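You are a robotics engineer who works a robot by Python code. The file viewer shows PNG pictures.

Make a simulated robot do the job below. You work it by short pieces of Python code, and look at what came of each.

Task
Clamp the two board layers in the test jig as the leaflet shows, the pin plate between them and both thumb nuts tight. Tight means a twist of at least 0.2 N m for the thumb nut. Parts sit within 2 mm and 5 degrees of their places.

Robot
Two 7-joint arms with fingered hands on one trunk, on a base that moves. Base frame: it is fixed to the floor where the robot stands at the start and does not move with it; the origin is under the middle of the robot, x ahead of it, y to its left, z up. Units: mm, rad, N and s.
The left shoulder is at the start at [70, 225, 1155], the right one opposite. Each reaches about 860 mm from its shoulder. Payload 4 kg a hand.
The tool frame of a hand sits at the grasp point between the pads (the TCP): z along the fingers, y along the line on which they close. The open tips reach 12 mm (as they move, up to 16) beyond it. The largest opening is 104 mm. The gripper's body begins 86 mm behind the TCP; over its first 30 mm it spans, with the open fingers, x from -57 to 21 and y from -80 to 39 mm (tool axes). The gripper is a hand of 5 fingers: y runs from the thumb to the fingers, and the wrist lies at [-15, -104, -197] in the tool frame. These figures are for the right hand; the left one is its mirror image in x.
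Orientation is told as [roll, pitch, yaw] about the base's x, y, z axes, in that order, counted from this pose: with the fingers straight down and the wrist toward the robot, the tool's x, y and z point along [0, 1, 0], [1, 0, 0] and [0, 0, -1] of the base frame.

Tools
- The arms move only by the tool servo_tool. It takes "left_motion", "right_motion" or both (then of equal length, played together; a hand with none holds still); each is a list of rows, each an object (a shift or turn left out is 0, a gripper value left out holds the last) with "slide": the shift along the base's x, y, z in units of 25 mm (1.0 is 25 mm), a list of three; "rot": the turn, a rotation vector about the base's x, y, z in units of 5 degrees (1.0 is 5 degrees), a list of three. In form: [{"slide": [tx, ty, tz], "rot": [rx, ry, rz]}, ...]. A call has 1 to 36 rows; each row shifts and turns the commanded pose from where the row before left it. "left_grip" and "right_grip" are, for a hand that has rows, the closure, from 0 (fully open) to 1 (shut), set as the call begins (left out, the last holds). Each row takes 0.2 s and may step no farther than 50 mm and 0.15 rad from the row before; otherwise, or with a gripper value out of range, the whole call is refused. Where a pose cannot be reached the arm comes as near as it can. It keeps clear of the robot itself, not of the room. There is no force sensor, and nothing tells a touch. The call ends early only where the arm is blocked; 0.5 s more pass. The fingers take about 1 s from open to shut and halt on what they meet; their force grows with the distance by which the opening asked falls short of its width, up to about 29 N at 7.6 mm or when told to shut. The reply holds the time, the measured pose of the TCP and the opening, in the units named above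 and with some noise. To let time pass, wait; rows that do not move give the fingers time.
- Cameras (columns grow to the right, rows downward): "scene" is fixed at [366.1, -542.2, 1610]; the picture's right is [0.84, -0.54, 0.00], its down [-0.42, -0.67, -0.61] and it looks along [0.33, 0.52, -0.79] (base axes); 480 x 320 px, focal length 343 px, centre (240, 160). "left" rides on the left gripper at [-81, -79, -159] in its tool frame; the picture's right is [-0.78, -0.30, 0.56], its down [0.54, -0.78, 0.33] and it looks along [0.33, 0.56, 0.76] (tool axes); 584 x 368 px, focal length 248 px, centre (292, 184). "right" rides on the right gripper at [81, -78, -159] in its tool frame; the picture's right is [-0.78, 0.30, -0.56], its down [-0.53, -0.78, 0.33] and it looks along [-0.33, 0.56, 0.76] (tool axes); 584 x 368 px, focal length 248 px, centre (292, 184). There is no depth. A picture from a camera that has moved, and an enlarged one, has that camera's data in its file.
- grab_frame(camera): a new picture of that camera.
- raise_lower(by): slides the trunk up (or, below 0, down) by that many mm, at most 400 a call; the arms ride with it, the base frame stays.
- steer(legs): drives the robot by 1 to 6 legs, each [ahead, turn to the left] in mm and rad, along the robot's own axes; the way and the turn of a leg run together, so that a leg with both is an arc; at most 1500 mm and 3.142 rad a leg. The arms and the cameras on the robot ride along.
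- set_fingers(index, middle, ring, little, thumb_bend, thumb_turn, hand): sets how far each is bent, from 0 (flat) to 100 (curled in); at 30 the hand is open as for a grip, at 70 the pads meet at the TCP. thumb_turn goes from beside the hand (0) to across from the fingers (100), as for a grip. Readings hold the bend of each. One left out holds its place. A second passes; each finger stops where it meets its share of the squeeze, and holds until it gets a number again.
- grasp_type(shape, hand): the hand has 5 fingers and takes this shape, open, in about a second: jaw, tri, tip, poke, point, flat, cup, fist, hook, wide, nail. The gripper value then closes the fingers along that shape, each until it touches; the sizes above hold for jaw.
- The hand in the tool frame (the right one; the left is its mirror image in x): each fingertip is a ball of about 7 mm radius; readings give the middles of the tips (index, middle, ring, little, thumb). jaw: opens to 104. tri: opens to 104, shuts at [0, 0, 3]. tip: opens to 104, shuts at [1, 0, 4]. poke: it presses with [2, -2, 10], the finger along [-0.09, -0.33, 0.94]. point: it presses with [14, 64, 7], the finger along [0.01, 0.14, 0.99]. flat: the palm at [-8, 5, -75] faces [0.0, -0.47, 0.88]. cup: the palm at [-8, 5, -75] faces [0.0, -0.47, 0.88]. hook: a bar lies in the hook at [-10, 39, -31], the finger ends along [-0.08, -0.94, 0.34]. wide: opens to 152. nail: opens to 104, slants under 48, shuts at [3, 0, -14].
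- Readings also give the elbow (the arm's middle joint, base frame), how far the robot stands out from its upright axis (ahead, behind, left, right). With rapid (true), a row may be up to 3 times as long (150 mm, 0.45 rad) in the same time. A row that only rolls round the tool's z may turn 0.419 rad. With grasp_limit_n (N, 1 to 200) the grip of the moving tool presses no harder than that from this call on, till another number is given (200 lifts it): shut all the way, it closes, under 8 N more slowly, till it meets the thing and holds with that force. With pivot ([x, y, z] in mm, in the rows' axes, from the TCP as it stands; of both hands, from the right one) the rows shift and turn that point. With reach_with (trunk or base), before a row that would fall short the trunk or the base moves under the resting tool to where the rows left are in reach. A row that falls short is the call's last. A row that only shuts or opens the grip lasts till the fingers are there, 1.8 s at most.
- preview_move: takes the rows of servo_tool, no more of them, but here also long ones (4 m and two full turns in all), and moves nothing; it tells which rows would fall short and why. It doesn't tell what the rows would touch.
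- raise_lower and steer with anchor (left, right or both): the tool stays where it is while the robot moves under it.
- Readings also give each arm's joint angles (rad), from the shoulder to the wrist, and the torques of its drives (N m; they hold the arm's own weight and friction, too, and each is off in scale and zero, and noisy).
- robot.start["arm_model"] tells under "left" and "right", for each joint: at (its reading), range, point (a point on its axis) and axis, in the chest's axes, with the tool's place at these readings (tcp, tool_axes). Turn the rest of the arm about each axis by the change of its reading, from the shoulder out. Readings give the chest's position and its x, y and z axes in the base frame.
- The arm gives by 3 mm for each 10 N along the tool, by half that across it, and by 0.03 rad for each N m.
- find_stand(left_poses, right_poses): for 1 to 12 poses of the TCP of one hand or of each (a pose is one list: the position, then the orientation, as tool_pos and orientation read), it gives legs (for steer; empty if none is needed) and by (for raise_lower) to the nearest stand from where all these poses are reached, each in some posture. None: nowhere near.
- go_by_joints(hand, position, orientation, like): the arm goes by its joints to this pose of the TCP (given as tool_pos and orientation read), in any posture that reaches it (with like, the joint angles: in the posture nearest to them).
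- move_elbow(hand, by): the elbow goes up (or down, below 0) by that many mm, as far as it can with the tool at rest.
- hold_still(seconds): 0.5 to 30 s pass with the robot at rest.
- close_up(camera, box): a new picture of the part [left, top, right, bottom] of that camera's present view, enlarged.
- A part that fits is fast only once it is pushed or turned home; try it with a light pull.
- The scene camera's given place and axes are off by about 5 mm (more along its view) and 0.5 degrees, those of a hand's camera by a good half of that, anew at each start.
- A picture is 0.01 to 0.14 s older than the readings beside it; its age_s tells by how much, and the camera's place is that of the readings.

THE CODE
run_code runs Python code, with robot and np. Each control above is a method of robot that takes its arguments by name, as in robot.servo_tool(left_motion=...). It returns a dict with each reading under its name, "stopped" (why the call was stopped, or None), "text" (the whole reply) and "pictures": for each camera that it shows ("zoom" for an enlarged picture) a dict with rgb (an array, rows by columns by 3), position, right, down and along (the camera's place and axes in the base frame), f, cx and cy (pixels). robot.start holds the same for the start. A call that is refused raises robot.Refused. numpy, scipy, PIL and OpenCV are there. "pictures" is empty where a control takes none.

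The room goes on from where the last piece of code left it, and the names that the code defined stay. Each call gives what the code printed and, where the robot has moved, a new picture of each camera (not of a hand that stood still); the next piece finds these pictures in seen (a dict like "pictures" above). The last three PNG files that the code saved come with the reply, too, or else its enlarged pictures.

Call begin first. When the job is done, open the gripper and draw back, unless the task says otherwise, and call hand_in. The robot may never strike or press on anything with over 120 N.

Request:
begin()

```text
The code runs in /workdir/runs/start0.
clock: 0.0
left_tool_pos: [552.7, 99.5, 1051.6]
left_orientation: [-0.001, 0.002, 0.003]
left_width: 103.8
left_shape: jaw
left_bend: [30.0, 30.0, 30.0, 30.0, 30.0, 97.0]
left_fingertips: [[-6.2, 57.4, 2.8], [10.6, 58.9, 3.5], [28.4, 60.4, 0.1], [42.7, 56.9, -18.5], [-0.5, -59.7, 2.3]]
left_joint angles: [1.143, 0.351, -0.71, 1.902, 0.639, -2.011, 0.869]
left_joint torques: [13.49, 0.86, 6.73, 3.31, -0.6, 0.62, -0.04]
left_elbow: [358.8, 324.0, 1038.7]
right_tool_pos: [485.4, -328.3, 1131.6]
right_orientation: [0.0, 0.001, 0.0]
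right_width: 103.8
right_shape: jaw
right_bend: [30.0, 30.0, 30.0, 30.0, 30.0, 97.0]
right_fingertips: [[6.2, 58.1, 3.3], [-11.3, 59.3, 4.2], [-27.2, 58.9, 0.1], [-42.7, 56.5, -19.8], [0.5, -59.4, 1.6]]
right_joint angles: [-0.108, 2.18, 0.339, 2.014, 1.799, -0.949, 0.7]
right_joint torques: [9.38, 11.78, 7.47, -4.07, -0.35, 0.41, 0.17]
right_elbow: [111.3, -492.6, 1344.7]
trunk travel left (down, up): [-650.0, 290.0]
robot x, y, heading: [-1.1, -0.1, 0.001]
stands out: [628.0, 270.0, 400.0, 573.0]
chest position: [-0.6, -0.1, 1154.7]
chest axes: [[1.0, 0.0, -0.0002], [0.0, 1.0, 0.0001], [0.0002, -0.0001, 1.0]]
at 0 s; pictures: scene, right, left
```

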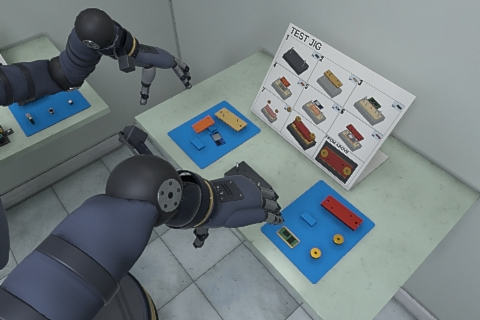

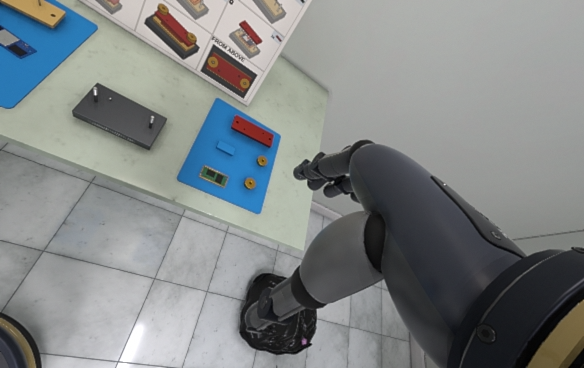

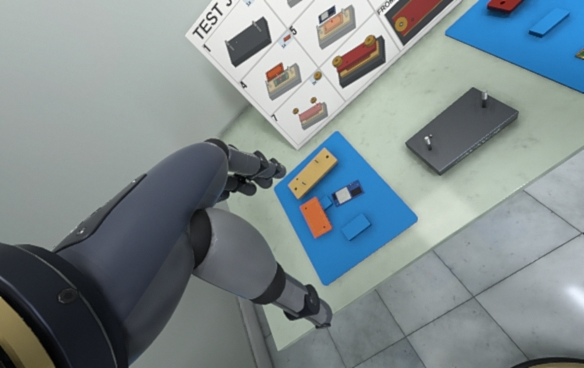

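```python
import json
print(robot.start.keys())
print(json.dumps(robot.start['arm_model']) if not isinstance(robot.start['arm_model'],str) else robot.start['arm_model'])
from PIL import Image
def sv(p,name):
    Image.fromarray(np.array(p['rgb']).astype(np.uint8)).save(name)
r=robot.close_up(camera='scene',box=[245,15,425,195])
p=r['pictures']['zoom']; print(p['rgb'].shape, {k:v for k,v in p.items() if k!='rgb'})
sv(p,'a.png')
r=robot.close_up(camera='scene',box=[160,90,270,180]); sv(r['pictures']['zoom'],'b.png')
r=robot.close_up(camera='scene',box=[255,175,385,290]); sv(r['pictures']['zoom'],'c.png')
```

```text
dict_keys(['stopped', 'text', 'clock', 'left_tool_pos', 'left_orientation', 'left_width', 'left_shape', 'left_bend', 'left_fingertips', 'left_joint angles', 'left_joint torques', 'left_elbow', 'right_tool_pos', 'right_orientation', 'right_width', 'right_shape', 'right_bend', 'right_fingertips', 'right_joint angles', 'right_joint torques', 'right_elbow', 'trunk travel left (down, up)', 'robot x, y, heading', 'stands out', 'chest position', 'chest axes', 'pictures', 'arm_model'])
{"left": {"at": [1.14284, 0.35064, -0.71052, 1.90241, 0.63897, -2.0101, 0.869], "range": [[-1.15192, 2.96706], [-0.40143, 2.56563], [-2.56563, 2.56563], [0.03491, 2.51327], [-2.86234, 2.86234], [-2.00713, 2.00713], [-3.00197, 3.00197]], "point": [[69.8, 155.1, 0.1], [69.8, 225.1, 0.1], [154.4, 259.1, -38.5], [362.1, 326.2, -116.6], [402.7, 260.2, -51.5], [447.4, 114.5, 94.2], [480.4, 114.6, 50.2]], "axis": [[0.0, -1.0, 0.0001], [0.4149, 0.0001, 0.9099], [-0.8545, -0.3435, 0.3897], [-0.0337, -0.7119, -0.7014], [-0.2119, 0.691, -0.6911], [-0.6095, -0.6462, -0.4592], [-0.6013, -0.0006, 0.799]], "slides": [false, false, false, false, false, false, false], "tcp": [551.7, 99.6, -103.2], "tool_axes":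 [[-0.001, 1.0, 0.0001], [1.0, 0.001, -0.0007], [-0.0007, 0.0001, -1.0]]}, "right": {"at": [-0.10821, 2.17957, 0.33877, 2.01428, 1.79996, -0.94911, 0.70058], "range": [[-1.15192, 2.96706], [-0.40143, 2.56563], [-2.56563, 2.56563], [0.03491, 2.51327], [-2.86234, 2.86234], [-2.00713, 2.00713], [-3.00197, 3.00197]], "point": [[69.8, -154.9, 0.1], [69.8, -224.9, 0.1], [75.9, -306.1, 56.4], [109.5, -491.8, 191.1], [202.9, -453.0, 193.8], [381.5, -342.6, 174.6], [414.6, -342.6, 130.7]], "axis": [[0.0, -1.0, 0.0001], [-0.9942, 0.0, 0.1078], [0.0616, -0.8203, 0.5686], [-0.247, 0.5394, 0.805], [0.847, 0.5237, -0.091], [0.5145, -0.7646, 0.3881], [0.602, -0.0002, -0.7985]], "slides": [false, false, false, false, false, false, false], "tcp": [486.0, -327.7, -22.6], "tool_axes": [[0.0003, 1.0, 0.0], [1.0, -0.0003, 0.0003], [0.0003, 0.0, -1.0]]}}
(320, 480, 3) {'position': array([ 366.1, -542.2, 1610. ]), 'right': array([ 0.844 , -0.5363,  0.    ]), 'down': array([-0.4238, -0.6669, -0.6128]), 'along': array([ 0.3287,  0.5172, -0.7902]), 'f': 610.4, 'cx': 71.1, 'cy': 257.8, 'age_s': 0.056}
at 0 s; pictures: a.png, b.png, c.png
```

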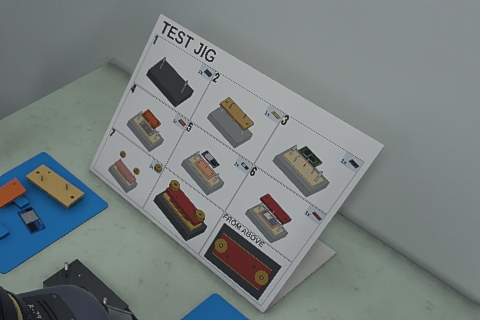

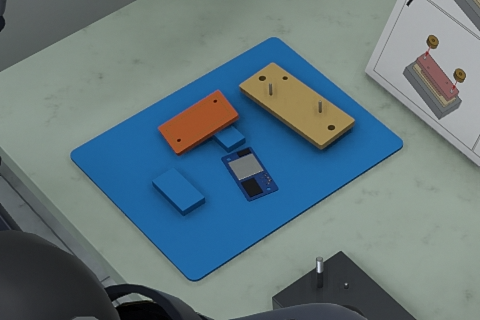

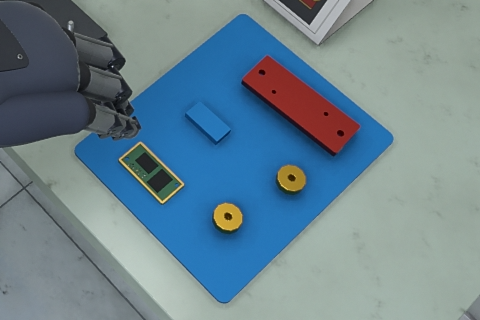

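```python
def zoom(cam,box,name=None,scale=2):
    p=robot.close_up(camera=cam,box=[int(b) for b in box])['pictures']['zoom']
    if name:
        im=Image.fromarray(np.array(p['rgb']).astype(np.uint8))
        if scale!=1: im=im.resize((im.width*scale,im.height*scale),Image.BICUBIC)
        im.save(name)
    return p
zoom('scene',[270,35,360,95],'a.png')
zoom('scene',[255,70,345,130],'b.png')
zoom('scene',[320,75,410,135],'c.png');
```

```text
at 0 s; pictures: a.png, b.png, c.png
```

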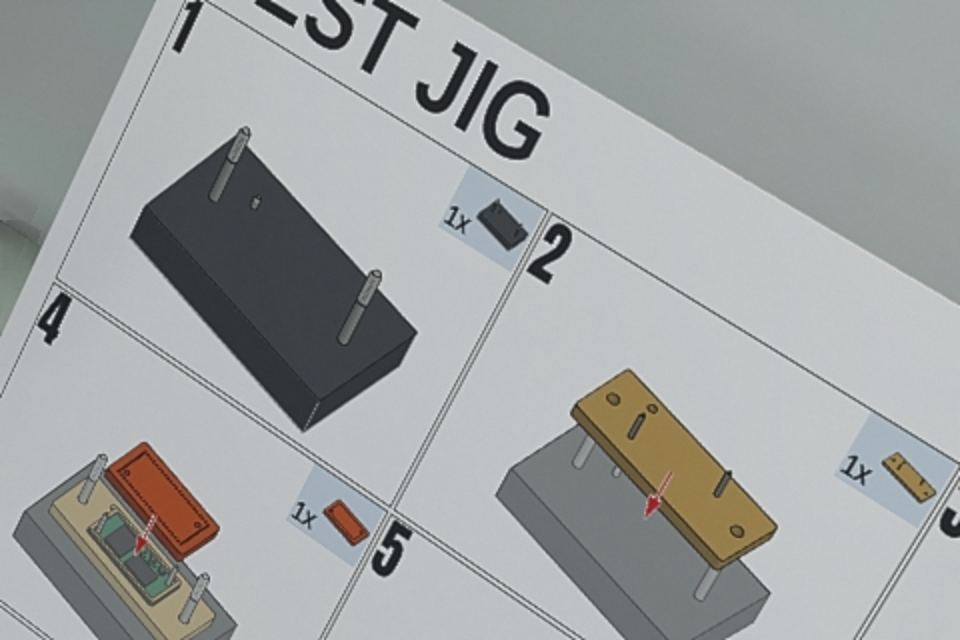

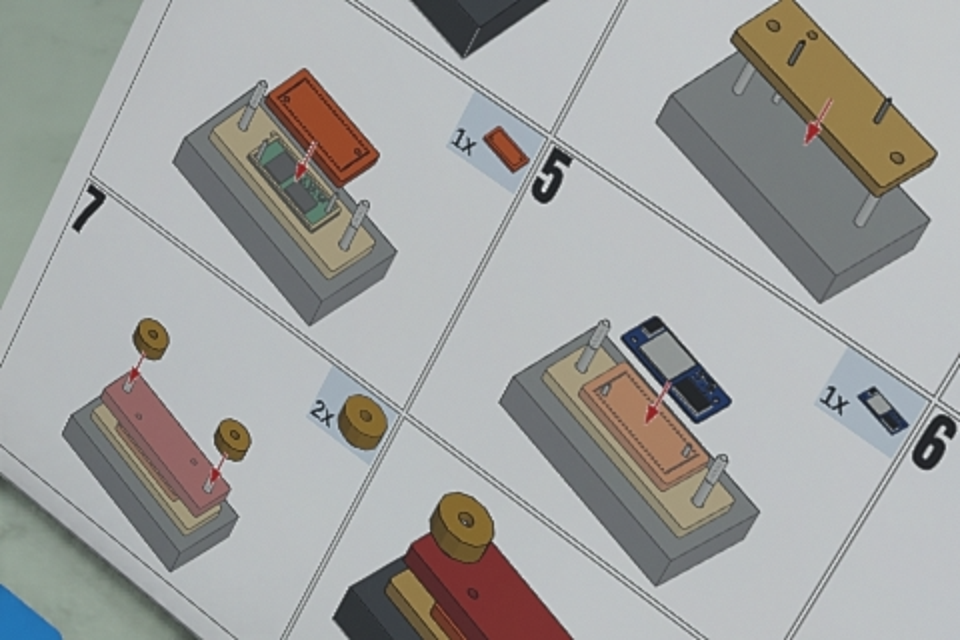

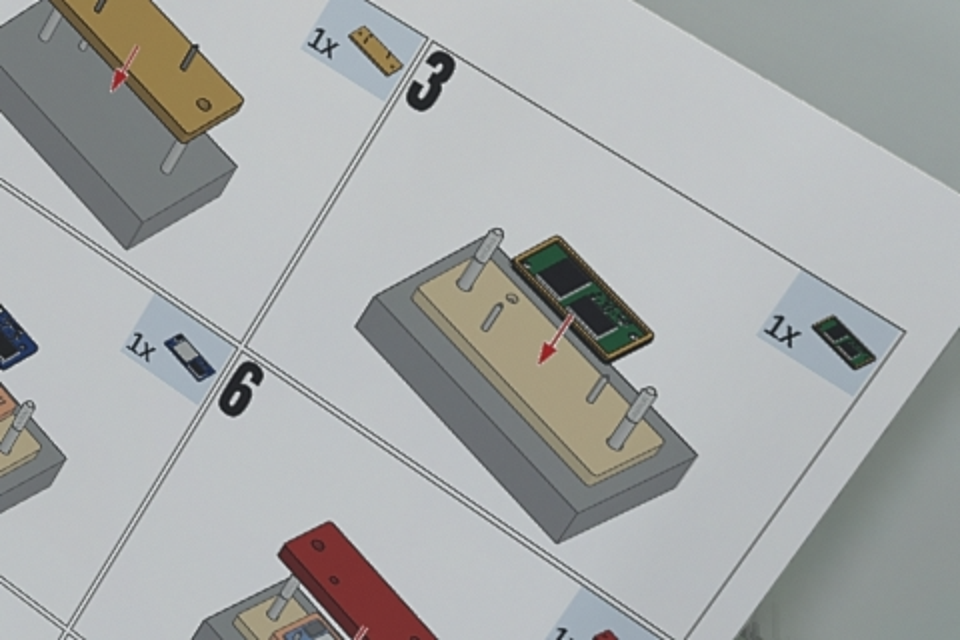

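```python
zoom('scene',[280,110,385,185],'a.png')
zoom('left',[200,0,400,126],'b.png')
zoom('right',[120,0,320,126],'c.png');
```

```text
at 0 s; pictures: a.png, b.png, c.png
```

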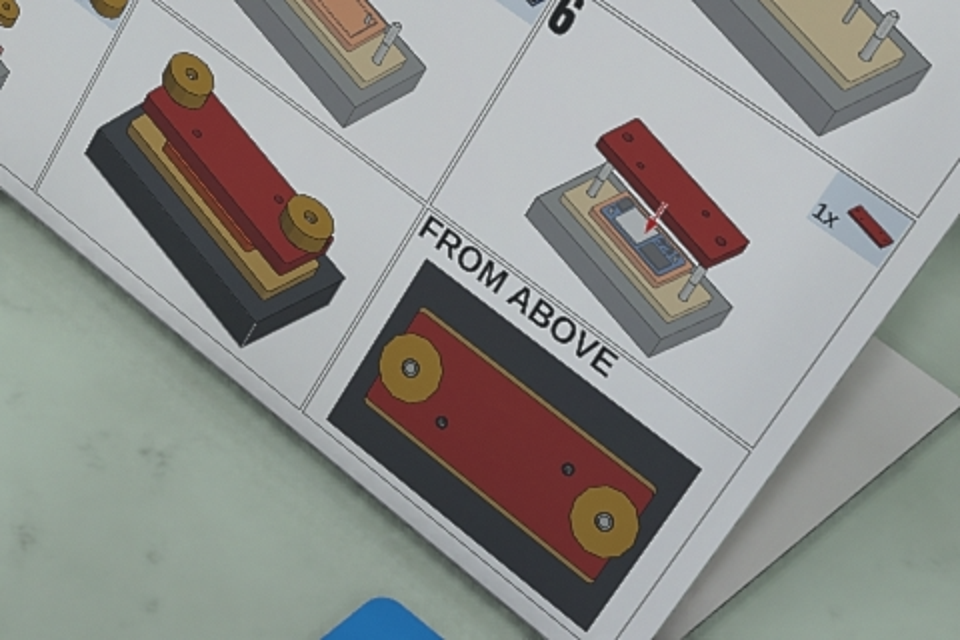

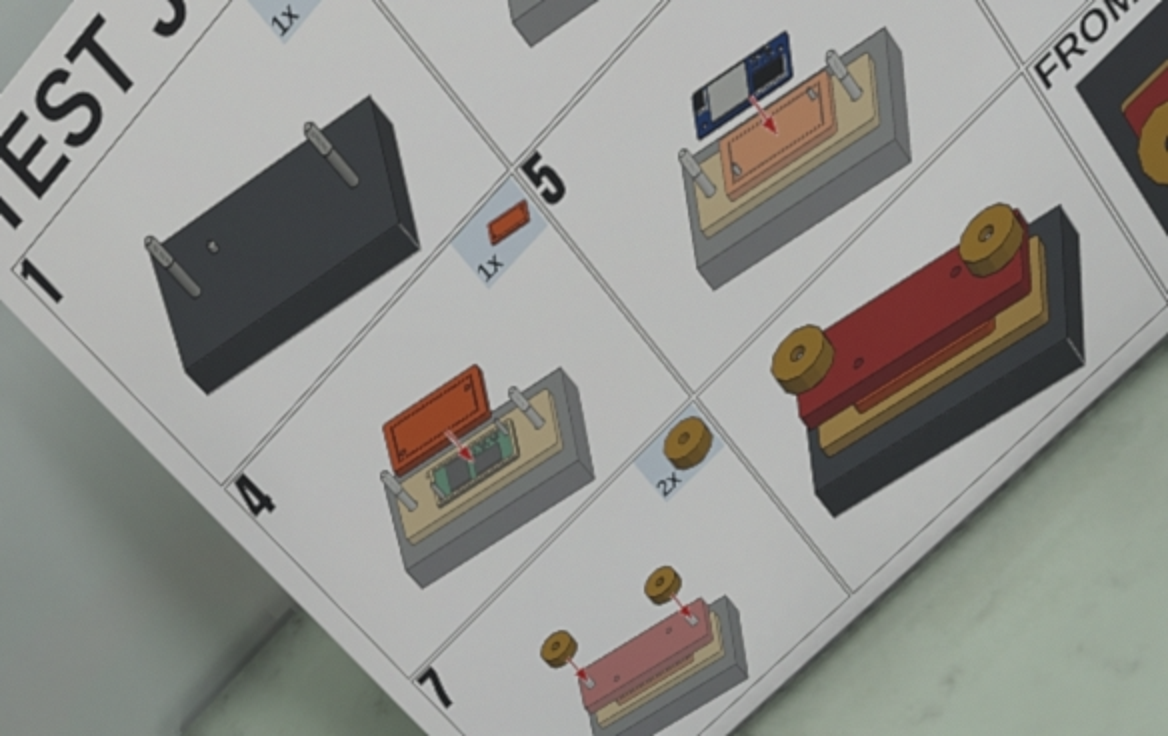

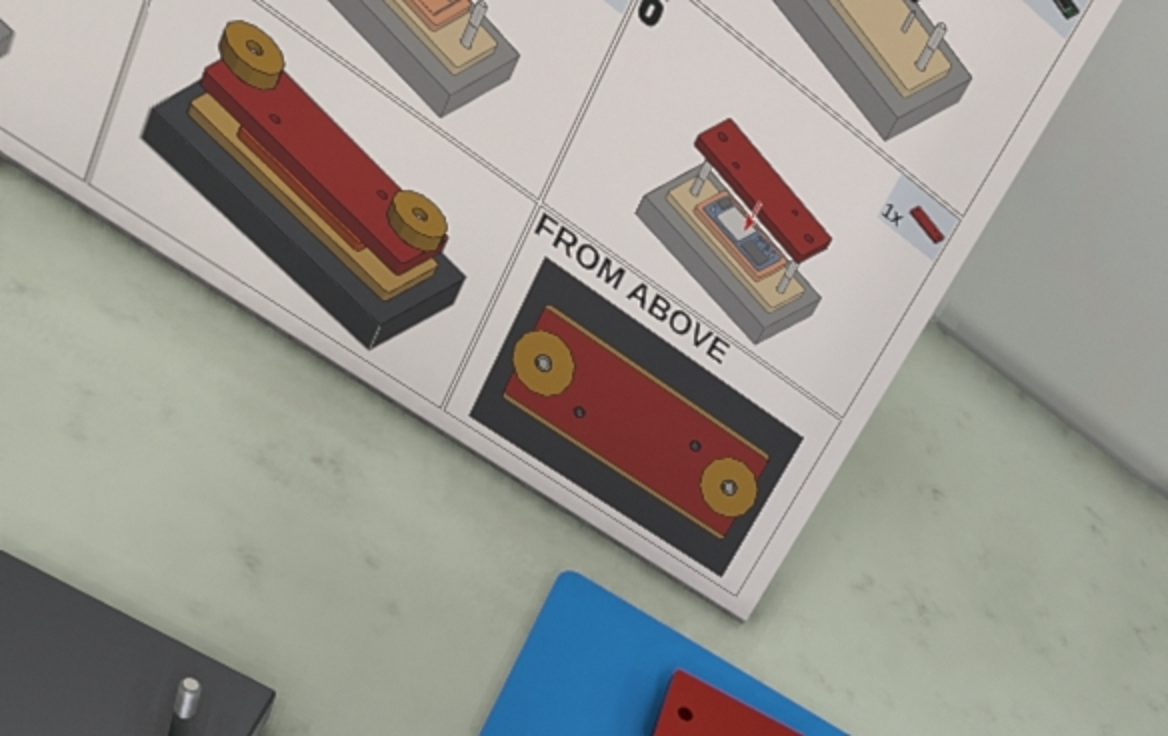

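```python
pL1=zoom('left',[265,135,425,275],'a.png')
pL2=zoom('left',[390,75,530,185],'b.png')
pR1=zoom('right',[170,95,300,215],'c.png')
for p in (pL1,pL2,pR1): print(p['rgb'].shape,{k:v for k,v in p.items() if k!='rgb'})
```

```text
(368, 584, 3) {'position': array([ 475.1,   19.1, 1211.5]), 'right': array([-0.2937, -0.7776, -0.556 ]), 'down': array([-0.7789,  0.5319, -0.3323]), 'along': array([ 0.5541,  0.3355, -0.7618]), 'f': 651.4, 'cx': 152.7, 'cy': 128.8, 'age_s': 0.029}
(368, 584, 3) {'position': array([ 475.1,   19.1, 1211.5]), 'right': array([-0.2937, -0.7776, -0.556 ]), 'down': array([-0.7789,  0.5319, -0.3323]), 'along': array([ 0.5541,  0.3355, -0.7618]), 'f': 829.1, 'cx': -270.0, 'cy': 364.7, 'age_s': 0.029}
(368, 584, 3) {'position': array([ 410.6, -246.5, 1291. ]), 'right': array([ 0.2954, -0.7767,  0.5564]), 'down': array([-0.7773, -0.5339, -0.3327]), 'along': array([ 0.5554, -0.3342, -0.7614]), 'f': 760.0, 'cx': 466.8, 'cy': 272.9, 'age_s': 0.047}
at 0 s; pictures: a.png, b.png, c.png
```

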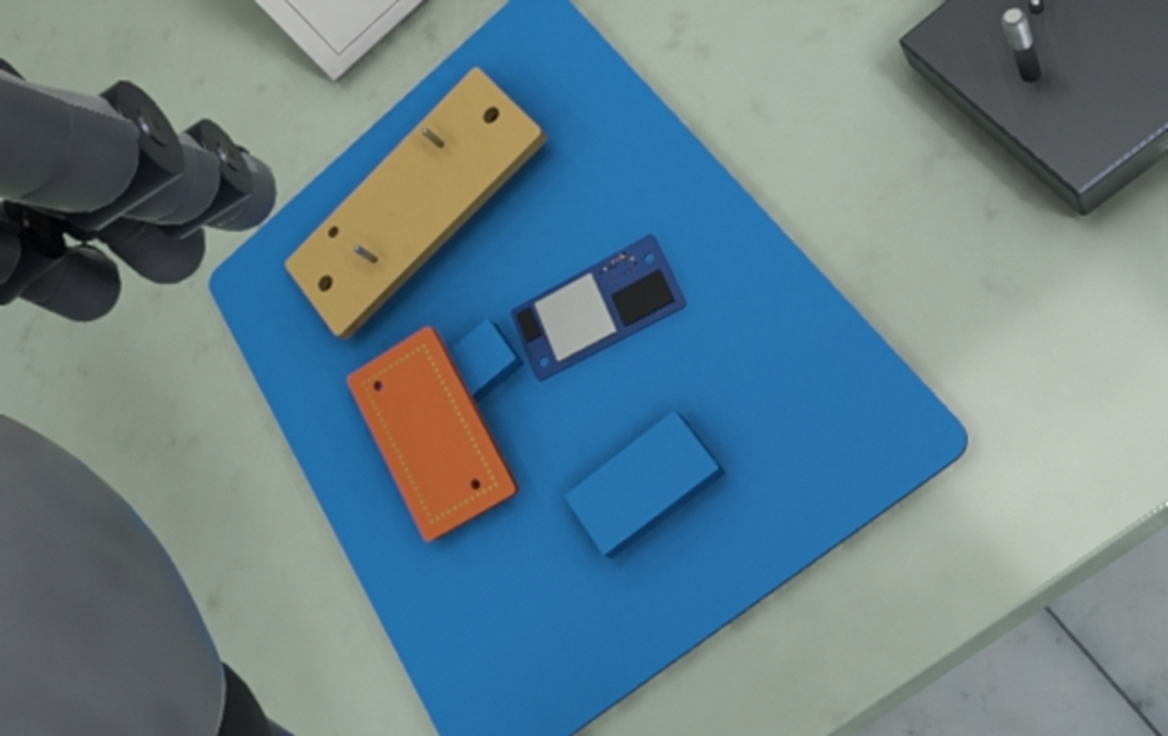

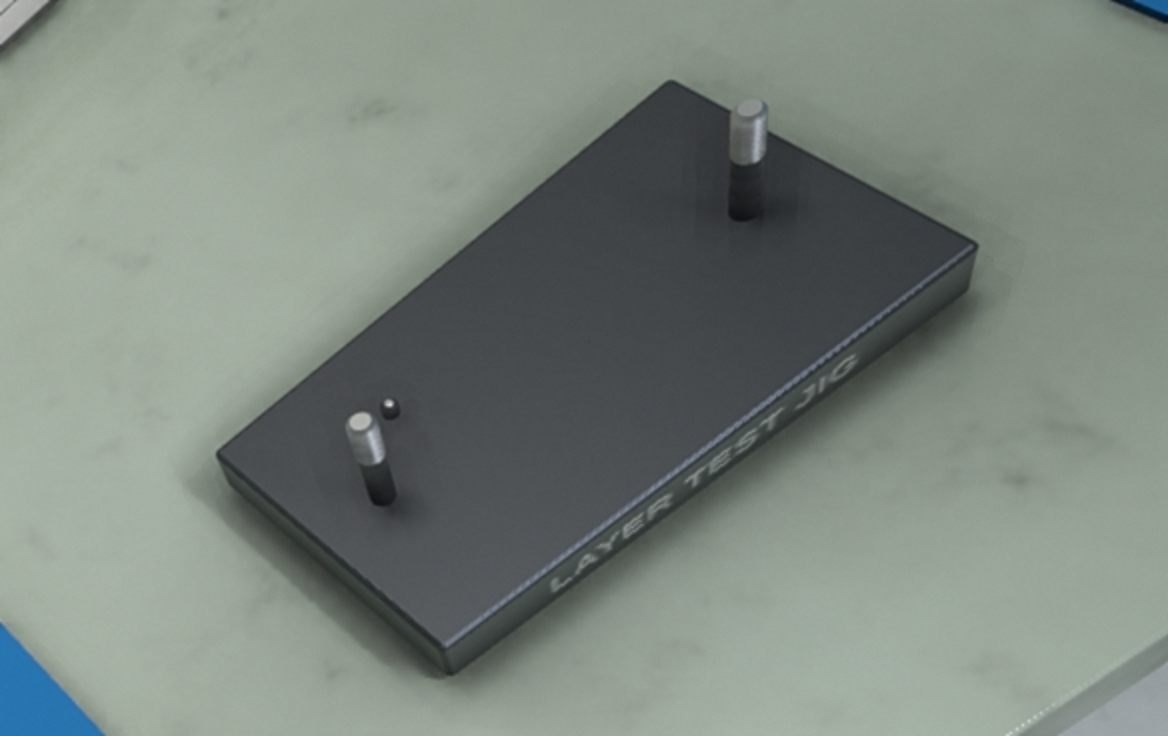

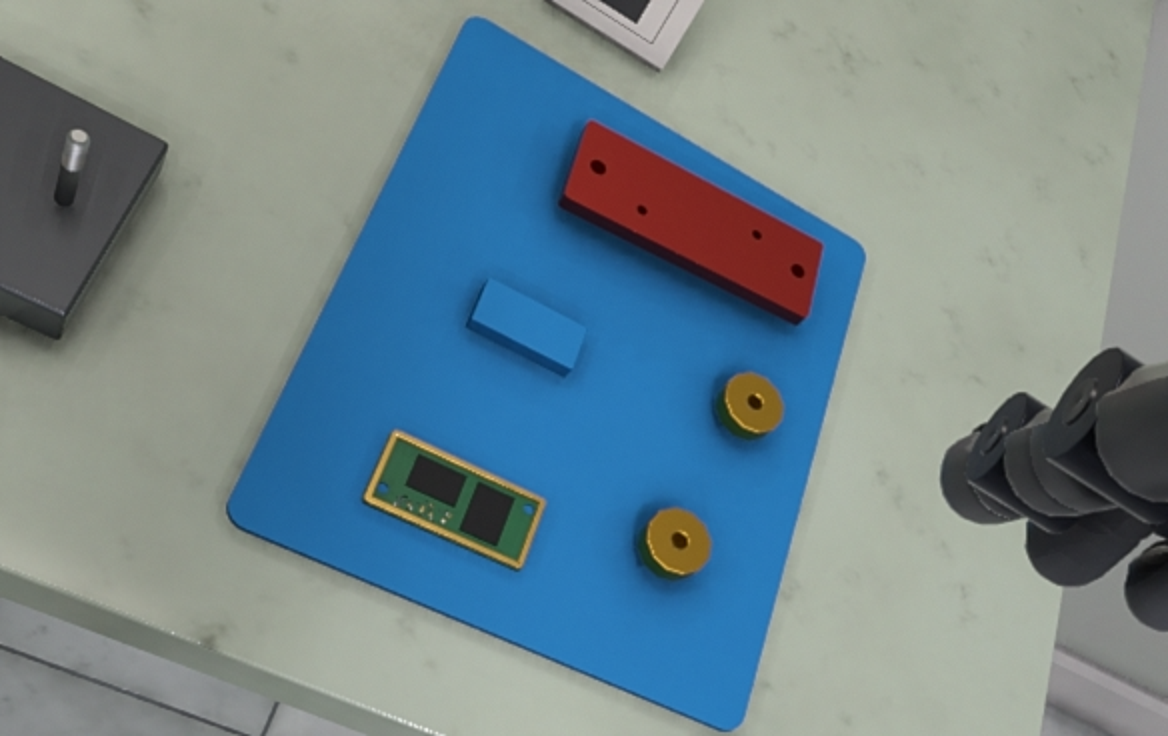

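```python
import cv2, time
from scipy.spatial.transform import Rotation as Rot
from scipy.optimize import least_squares
def ray(p,u,v):
    d=np.array(p['along'])+np.array(p['right'])*(u-p['cx'])/p['f']+np.array(p['down'])*(v-p['cy'])/p['f']
    return np.array(p['position'],float), d/np.linalg.norm(d)
def onz(p,u,v,z):
    o,d=ray(p,u,v); return o+d*(z-o[2])/d[2]
def proj(p,X):
    d=np.array(X,float)-np.array(p['position'])
    z=d@np.array(p['along'])
    return np.stack([p['cx']+p['f']*(d@np.array(p['right']))/z, p['cy']+p['f']*(d@np.array(p['down']))/z],-1)
def tri(obs):
    A=np.zeros((3,3));b=np.zeros(3)
    rs=[ray(*o) for o in obs]
    for o,d in rs:
        M=np.eye(3)-np.outer(d,d);A+=M;b+=M@o
    X=np.linalg.solve(A,b)
    return X,[round(float(np.linalg.norm((np.eye(3)-np.outer(d,d))@(X-o))),2) for o,d in rs]
np.set_printoptions(precision=2,suppress=True,linewidth=150)
pR2=zoom('right',[55,70,185,160],'a.png')
pR3=zoom('right',[0,0,120,115],'b.png')
pL3=zoom('left',[440,0,584,91],'c.png')
```

```text
at 0 s; pictures: a.png, b.png, c.png
```

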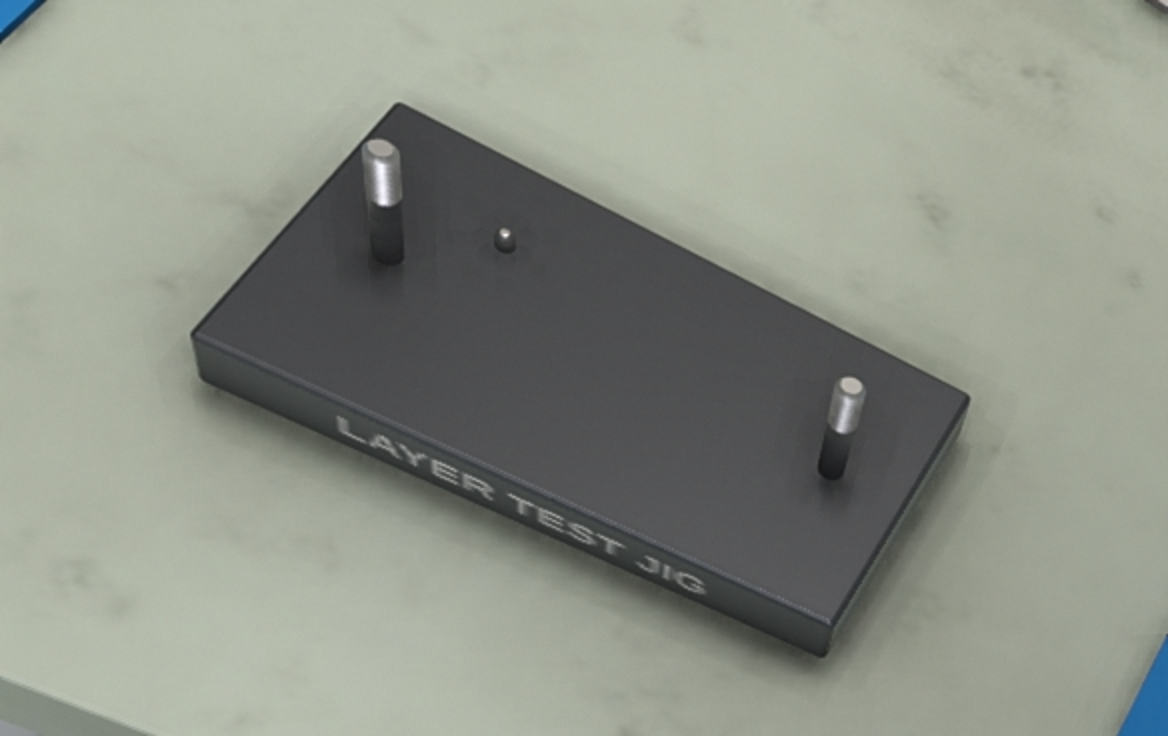

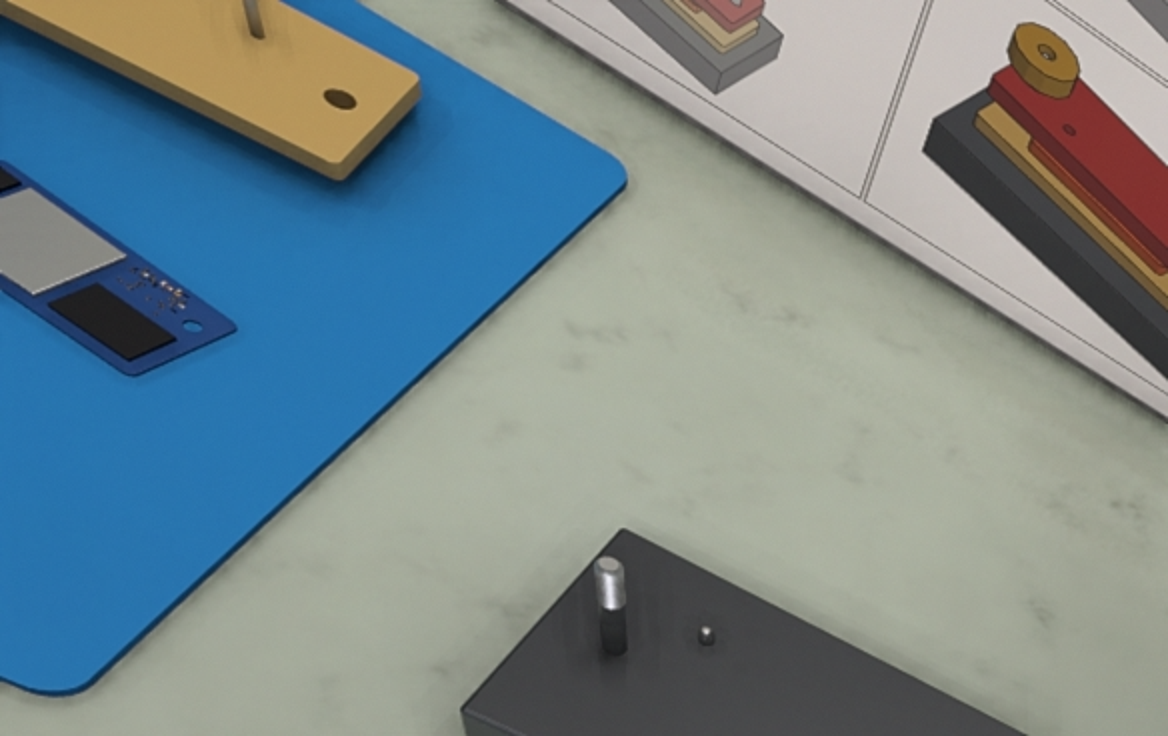

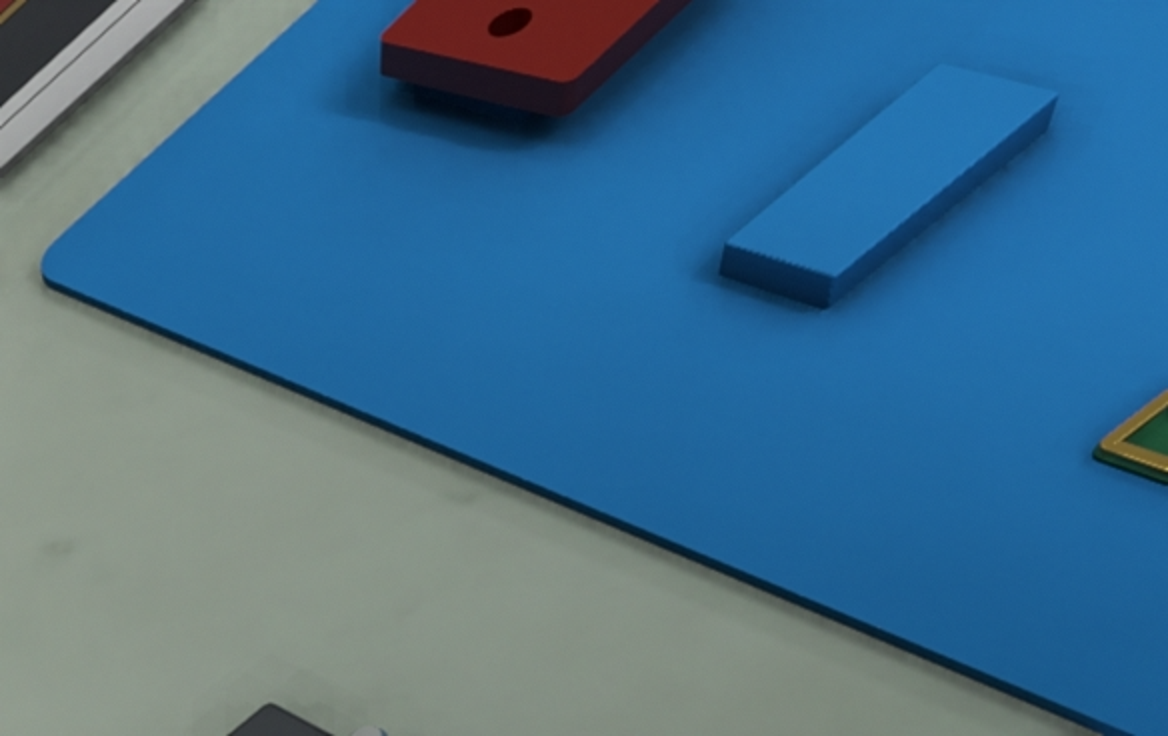

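```python
def T2(*a):
    obs=[(a[i],a[i+1][0]/2,a[i+1][1]/2) for i in range(0,len(a),2)]
    return tri(obs)
print('postL tip',T2(pL2,(360,421),pR2,(379,149)))
print('postR tip',T2(pL2,(750,106),pR2,(851,385)))
print('postL base',T2(pL2,(382,497),pR2,(389,256)))
print('postR base',T2(pL2,(743,212),pR2,(831,471)))
print('key',T2(pL2,(389,403),pR2,(505,232)))
for a,b in [((217,455),(398,101)),((670,80),(970,398)),((978,243),(831,624)),((447,648),(191,335)),((449,676),(201,380)),((968,290),(825,658))]:
    print(T2(pL2,a,pR2,b))
print('tan hole',T2(pL1,(491,115),pR3,(340,99)))
print('blue hole',T2(pL1,(650,258),pR3,(192,326)))
print('red hole',T2(pL3,(510,22),pR1,(598,167)))
print('mat corner',T2(pL1,(968,440),pR3,(60,695)))
print('block',T2(pL3,(835,277),pR1,(470,318)))
print('block',T2(pL3,(828,308),pR1,(467,327)))
```

```text
postL tip (array([665.58, -46.89, 853.51]), [2.06, 2.06])
postR tip (array([ 678.84, -136.94,  854.65]), [2.28, 2.28])
postL base (array([666.03, -46.81, 815.99]), [1.89, 1.89])
postR base (array([ 679.1 , -136.98,  817.02]), [2.28, 2.28])
key (array([682.68, -59.72, 822.33]), [1.8, 1.8])
(array([699.22, -24.97, 816.34]), [1.46, 1.46])
(array([ 717.78, -147.94,  816.41]), [2.47, 2.47])
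(array([ 644.73, -158.61,  818.52]), [2.23, 2.23])
(array([625.93, -36.75, 817.86]), [1.73, 1.73])
(array([626.96, -35.99, 799.16]), [1.89, 1.89])
(array([ 644.98, -159.06,  800.43]), [1.93, 1.93])
tan hole (array([769.57, 101.51, 812.37]), [1.54, 1.54])
blue hole (array([688.84,  77.88, 800.5 ]), [1.39, 1.39])
red hole (array([ 819.14, -264.03,  816.89]), [2.98, 2.98])
mat corner (array([585.19,  24.8 , 799.08]), [1.63, 1.63])
block (array([ 731.7 , -256.02,  809.85]), [2.88, 2.88])
block (array([ 732.71, -257.05,  801.62]), [2.53, 2.53])
at 0 s; pictures: none, as the robot has not moved
```

```python
def ortho(p,x0,x1,y0,y1,z,s):
    # image: up = +x, left = +y ; s px per mm
    H=int(round((x1-x0)*s));W=int(round((y1-y0)*s))
    xs=x1-(np.arange(H)+0.5)/s; ys=y1-(np.arange(W)+0.5)/s
    X=np.stack(np.broadcast_arrays(xs[:,None],ys[None,:],np.full((1,1),float(z))),-1)
    uv=proj(p,X).astype(np.float32)
    return cv2.remap(np.array(p['rgb']).astype(np.uint8),uv[...,0]-0.5,uv[...,1]-0.5,cv2.INTER_CUBIC)
def grid(im,x0,x1,y0,y1,s,step,col=(255,255,0),lines=True):
    im=im.copy()
    for x in np.arange(np.ceil(x0/step)*step,x1,step):
        r=int(round((x1-x)*s-0.5)); 
        cv2.line(im,(0,r),(im.shape[1] if lines else 12,r),col,1); cv2.putText(im,'%g'%x,(2,r-2),0,0.4,col,1)
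    for y in np.arange(np.ceil(y0/step)*step,y1,step):
        c=int(round((y1-y)*s-0.5)); 
        cv2.line(im,(c,0),(c,im.shape[0] if lines else 12),col,1); cv2.putText(im,'%g'%y,(c+2,22),0,0.4,col,1)
    return im
P=robot.start['pictures']
for k,n in (('left','a.png'),('right','b.png'),('scene','c.png')):
    Image.fromarray(grid(ortho(P[k],450,1050,-550,350,800,1.3),450,1050,-550,350,1.3,100)).save(n)
```

```text
at 0 s; pictures: a.png, b.png, c.png
```

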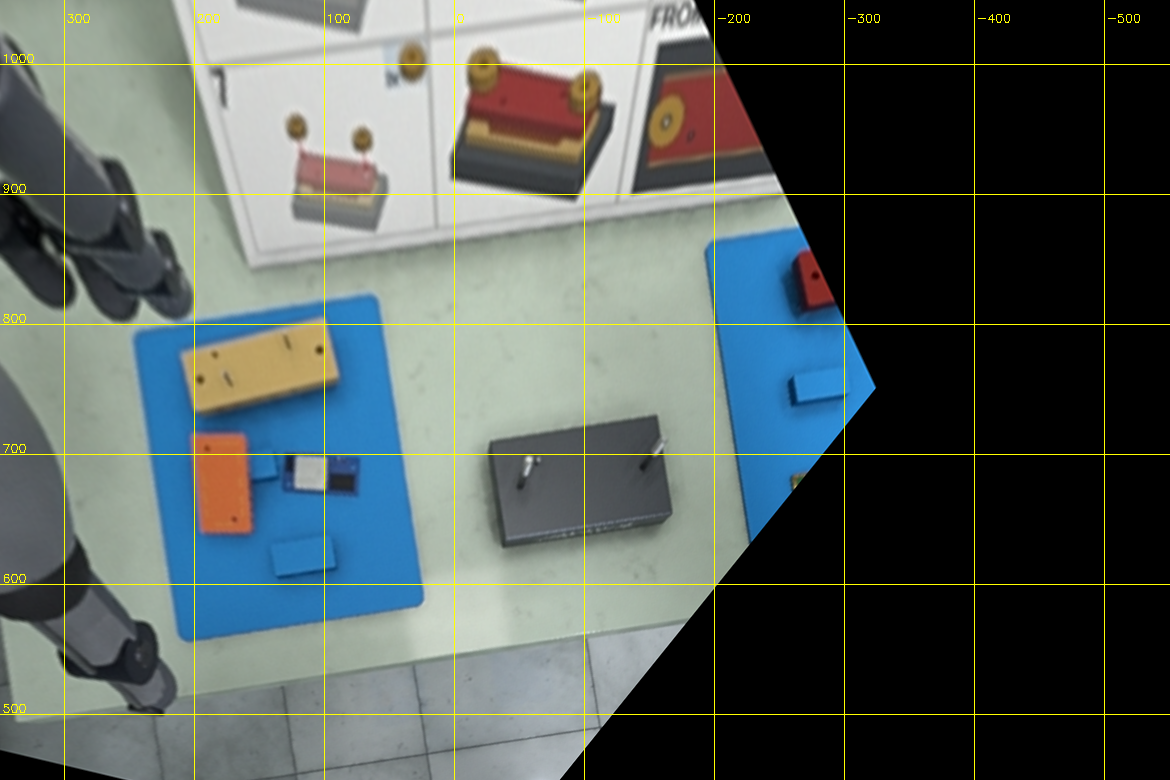

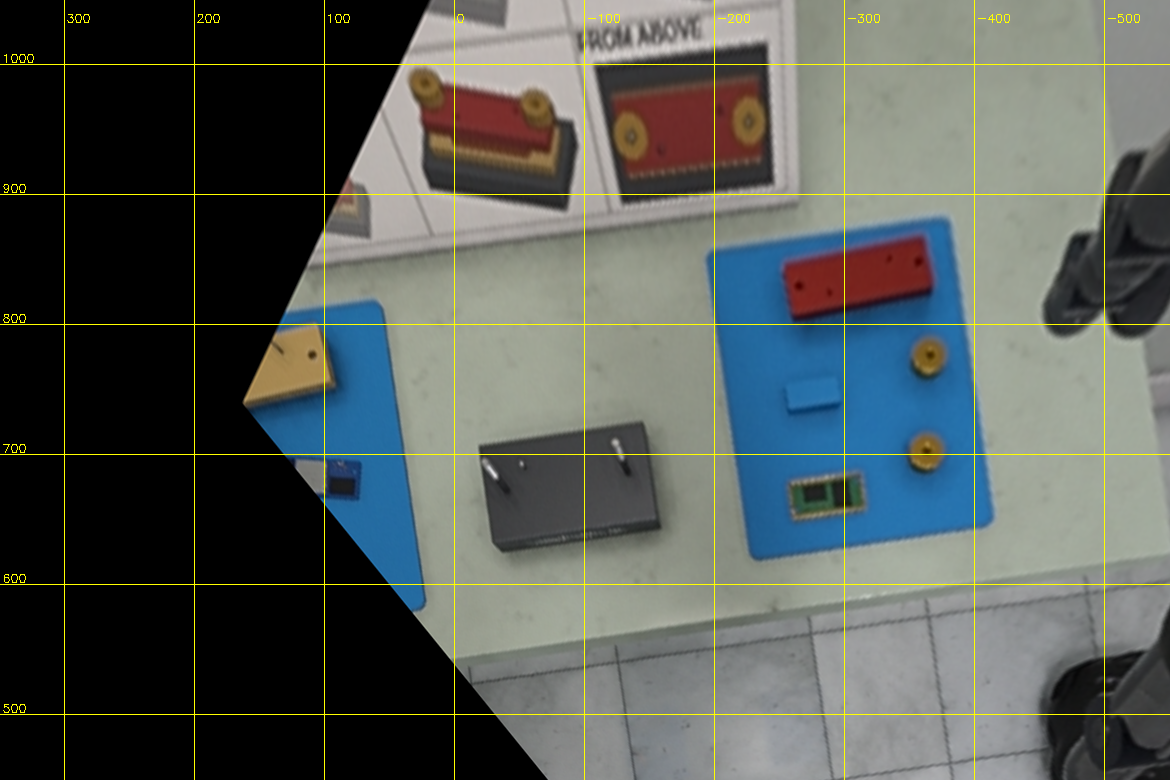

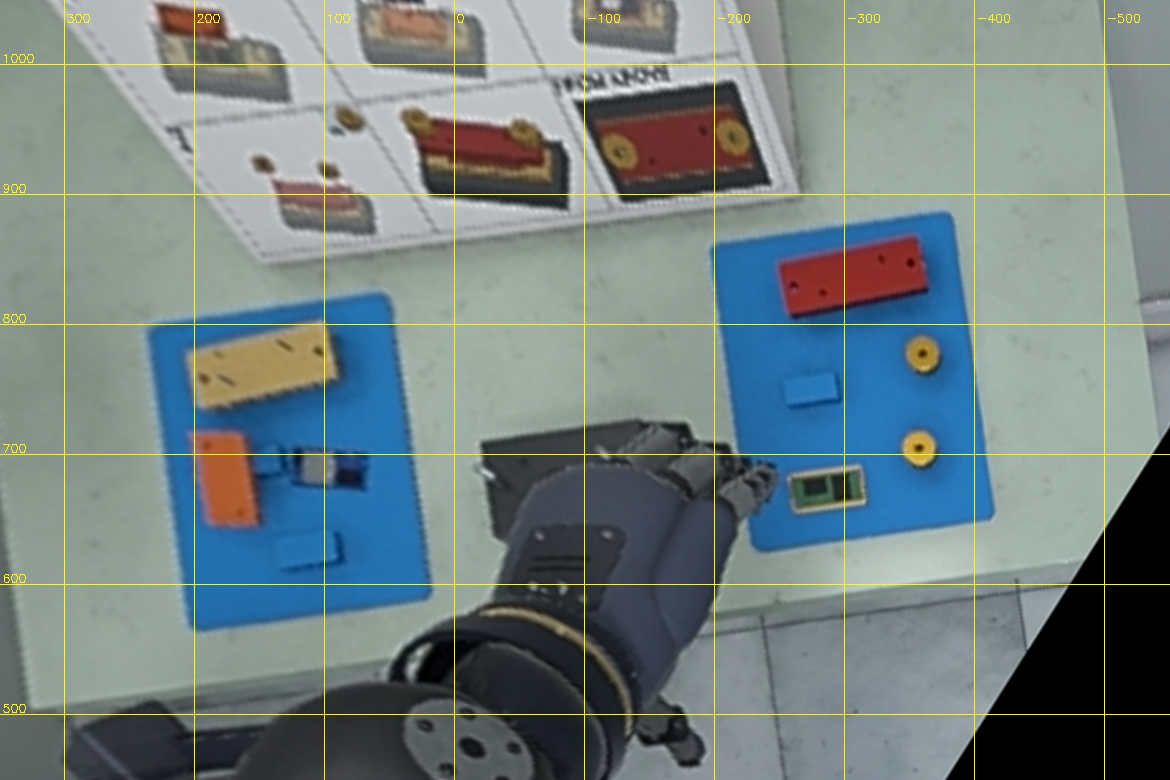

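```python
AM=robot.start['arm_model']
R0=np.array([[0,1,0],[1,0,0],[0,0,-1.]]).T
def Rof(o): return Rot.from_euler('xyz',o).as_matrix()@R0
def oof(R): return Rot.from_matrix(R@R0.T).as_euler('xyz')
def fk(h,q,pts=False):
    m=AM[h];R=np.eye(3);t=np.zeros(3);Ps=[];As=[]
    for i in range(7):
        a=np.array(m['axis'][i]);a=a/np.linalg.norm(a);p=np.array(m['point'][i])
        Ps.append(R@p+t);As.append(R@a)
        Ri=Rot.from_rotvec(a*(q[i]-m['at'][i])).as_matrix()
        t=R@(p-Ri@p)+t;R=R@Ri
    X=R@np.array(m['tcp'])+t;Rt=R@np.array(m['tool_axes']).T
    return (X,Rt,np.array(Ps),np.array(As)) if pts else (X,Rt)
def ik(h,X,R,q0,it=60):
    lo,hi=np.array(AM[h]['range']).T;q=np.array(q0,float)
    for k in range(it):
        x,r,Ps,As=fk(h,q,True)
        e=np.r_[(X-x)/200,Rot.from_matrix(R@r.T).as_rotvec()]
        if np.linalg.norm(e)<1e-3: return q,True
        J=np.vstack([np.cross(As,x-Ps).T/200,As.T])
        w=np.ones(7)
        for _ in range(3):
            Jw=J*w;dq=w*(Jw.T@np.linalg.solve(Jw@Jw.T+1e-3*np.eye(6),e))
            bad=((q+dq>hi)&(dq>0)&(q>hi-1e-6))|((q+dq<lo)&(dq<0)&(q<lo+1e-6))
            if not bad.any():break
            w[bad]=0
        q=np.clip(q+dq*min(1,0.4/np.abs(dq).max()),lo,hi)
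    return q,False
def yawrange(h,X):
    q0,ok=ik(h,np.array(X,float),Rof([0,0,0]),AM['right']['at'] if h=='right' else AM['left']['at'],200)
    if not ok: return None
    out=[]
    for sg in (-1,1):
        q=q0;y=0
        while abs(y)<300:
            q2,ok=ik(h,np.array(X,float),Rof([0,0,np.radians(y+sg*10)]),q)
            if not ok:break
            q=q2;y+=sg*10
        out.append(y)
    return out
t=time.time()
for dz in (-355,-280,-200):
  for x in (400,470,540,610):
    print(dz,x,[(y,yawrange('right',[x,y,dz])) for y in (45,-45,-200)])
print(time.time()-t)
```

```text
-355 400 [(45, None), (-45, None), (-200, None)]
-355 470 [(45, None), (-45, None), (-200, None)]
-355 540 [(45, None), (-45, None), (-200, None)]
-355 610 [(45, None), (-45, None), (-200, None)]
-280 400 [(45, None), (-45, None), (-200, [-30, 160])]
-280 470 [(45, None), (-45, None), (-200, [-30, 130])]
-280 540 [(45, None), (-45, None), (-200, [-20, 80])]
-280 610 [(45, None), (-45, None), (-200, [0, 50])]
-200 400 [(45, None), (-45, None), (-200, None)]
-200 470 [(45, None), (-45, None), (-200, [-60, 150])]
-200 540 [(45, None), (-45, None), (-200, [-50, 120])]
-200 610 [(45, None), (-45, None), (-200, [-30, 80])]
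7.7501161098480225
at 0 s; pictures: none, as the robot has not moved
```

```python
def rodr(a,th):
    K=np.array([[0,-a[2],a[1]],[a[2],0,-a[0]],[-a[1],a[0],0]]);return np.eye(3)+np.sin(th)*K+(1-np.cos(th))*K@K
_M={h:(np.array(AM[h]['axis'])/np.linalg.norm(AM[h]['axis'],axis=1)[:,None],np.array(AM[h]['point']),np.array(AM[h]['at']),np.array(AM[h]['tcp']),np.array(AM[h]['tool_axes']).T,np.array(AM[h]['range'])) for h in AM}
def fk(h,q,pts=False):
    A,Pp,at,tcp,TA,rg=_M[h];R=np.eye(3);t=np.zeros(3);Ps=np.zeros((7,3));As=np.zeros((7,3))
    for i in range(7):
        Ps[i]=R@Pp[i]+t;As[i]=R@A[i]
        Ri=cv2.Rodrigues(A[i]*(q[i]-at[i]))[0]
        t=R@(Pp[i]-Ri@Pp[i])+t;R=R@Ri
    X=R@tcp+t;Rt=R@TA
    return (X,Rt,Ps,As) if pts else (X,Rt)
def ik(h,X,R,q0,it=60):
    lo,hi=_M[h][5].T;lo=lo+0.03;hi=hi-0.03;q=np.clip(np.array(q0,float),lo,hi)
    for k in range(it):
        x,r,Ps,As=fk(h,q,True)
        e=np.r_[(X-x)/200,cv2.Rodrigues(R@r.T)[0].ravel()]
        if np.linalg.norm(e)<2e-3: return q,True
        J=np.vstack([np.cross(As,x-Ps).T/200,As.T])
        w=np.ones(7)
        for _ in range(3):
            Jw=J*w;dq=w*(Jw.T@np.linalg.solve(Jw@Jw.T+1e-3*np.eye(6),e))
            bad=((dq>0)&(q>hi-1e-6))|((dq<0)&(q<lo+1e-6))
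            if not bad.any():break
            w[bad]=0
        q=np.clip(q+dq*min(1,0.4/(np.abs(dq).max()+1e-9)),lo,hi)
    return q,False
rng=np.random.default_rng(0)
def ikany(h,X,R,n=6):
    lo,hi=_M[h][5].T
    seeds=[AM['left']['at'],AM['right']['at'],[0.8,0.9,0.5,1.5,1.2,-1.4,0.3],[0.8,0.9,-0.5,1.5,1.2,-1.4,0.3]]+[rng.uniform(lo,hi) for _ in range(n)]
    for s in seeds:
        q,ok=ik(h,np.array(X,float),R,s,40)
        if ok:return q
    return None
t=time.time()
yaws=np.arange(-90,200,20)
print(yaws)
for dz in (-345,-250,-150):
  for x in (430,510,590):
    for y in (45,-45):
      print(dz,x,y,''.join('#' if ikany('right',[x,y,dz],Rof([0,0,np.radians(a)]),2) is not None else '.' for a in yaws))
print(time.time()-t)
```

```text
[-90 -70 -50 -30 -10  10  30  50  70  90 110 130 150 170 190]
-345 430 45 .#############.
-345 430 -45 .#############.
-345 510 45 ###############
-345 510 -45 ##############.
-345 590 45 .##########....
-345 590 -45 ############...
-250 430 45 ###############
-250 430 -45 ##############.
-250 510 45 ###############
-250 510 -45 ###############
-250 590 45 .###########...
-250 590 -45 #############..
-150 430 45 ##############.
-150 430 -45 ###############
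-150 510 45 ###############
-150 510 -45 ###############
-150 590 45 .###########...
-150 590 -45 #############..
5.30527400970459
at 0 s; pictures: none, as the robot has not moved
```

```python
for uv in [(315,205),(335,215),(520,240),(583,233)]: print(uv,onz(P['right'],*uv,0),onz(P['right'],*uv,100))
for uv in [(400,300),(430,318)]: print(uv,onz(P['scene'],*uv,0))
for uv in [(105,108),(0,160),(45,38),(0,50)]: print(uv,onz(P['scene'],*uv,799))
for uv in [(478,197),(365,318),(135,118),(262,53)]: print(uv,onz(P['scene'],*uv,799))
sv(P['right'],'a.png')
Image.open('a.png').resize((1168,736),Image.BICUBIC).save('a.png')
sv(P['scene'],'b.png')
Image.open('b.png').resize((1200,800),Image.BICUBIC).save('b.png')
```

```text
(315, 205) [ 1314.96 -1036.43     0.  ] [1244.91 -975.25  100.  ]
(335, 215) [ 1341.51 -1225.56     0.  ] [ 1269.4  -1149.72   100.  ]
(520, 240) [ 3001.53 -4897.18     0.  ] [ 2800.84 -4536.94   100.  ]
(583, 233) [  5971.59 -10289.02      0.  ] [ 5540.84 -9511.13   100.  ]
(400, 300) [1216.27 -549.5     0.  ]
(430, 318) [1268.17 -672.16    0.  ]
(105, 108) [437.04 422.   799.  ]
(0, 160) [ 97.88 373.41 799.  ]
(45, 38) [365.96 957.92 799.  ]
(0, 50) [194.65 967.98 799.  ]
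(478, 197) [1188.37 -472.56  799.  ]
(365, 318) [ 699.63 -530.86  799.  ]
(135, 118) [504.9  322.76 799.  ]
(262, 53) [1062.97  392.63  799.  ]
at 0 s; pictures: a.png, b.png
```

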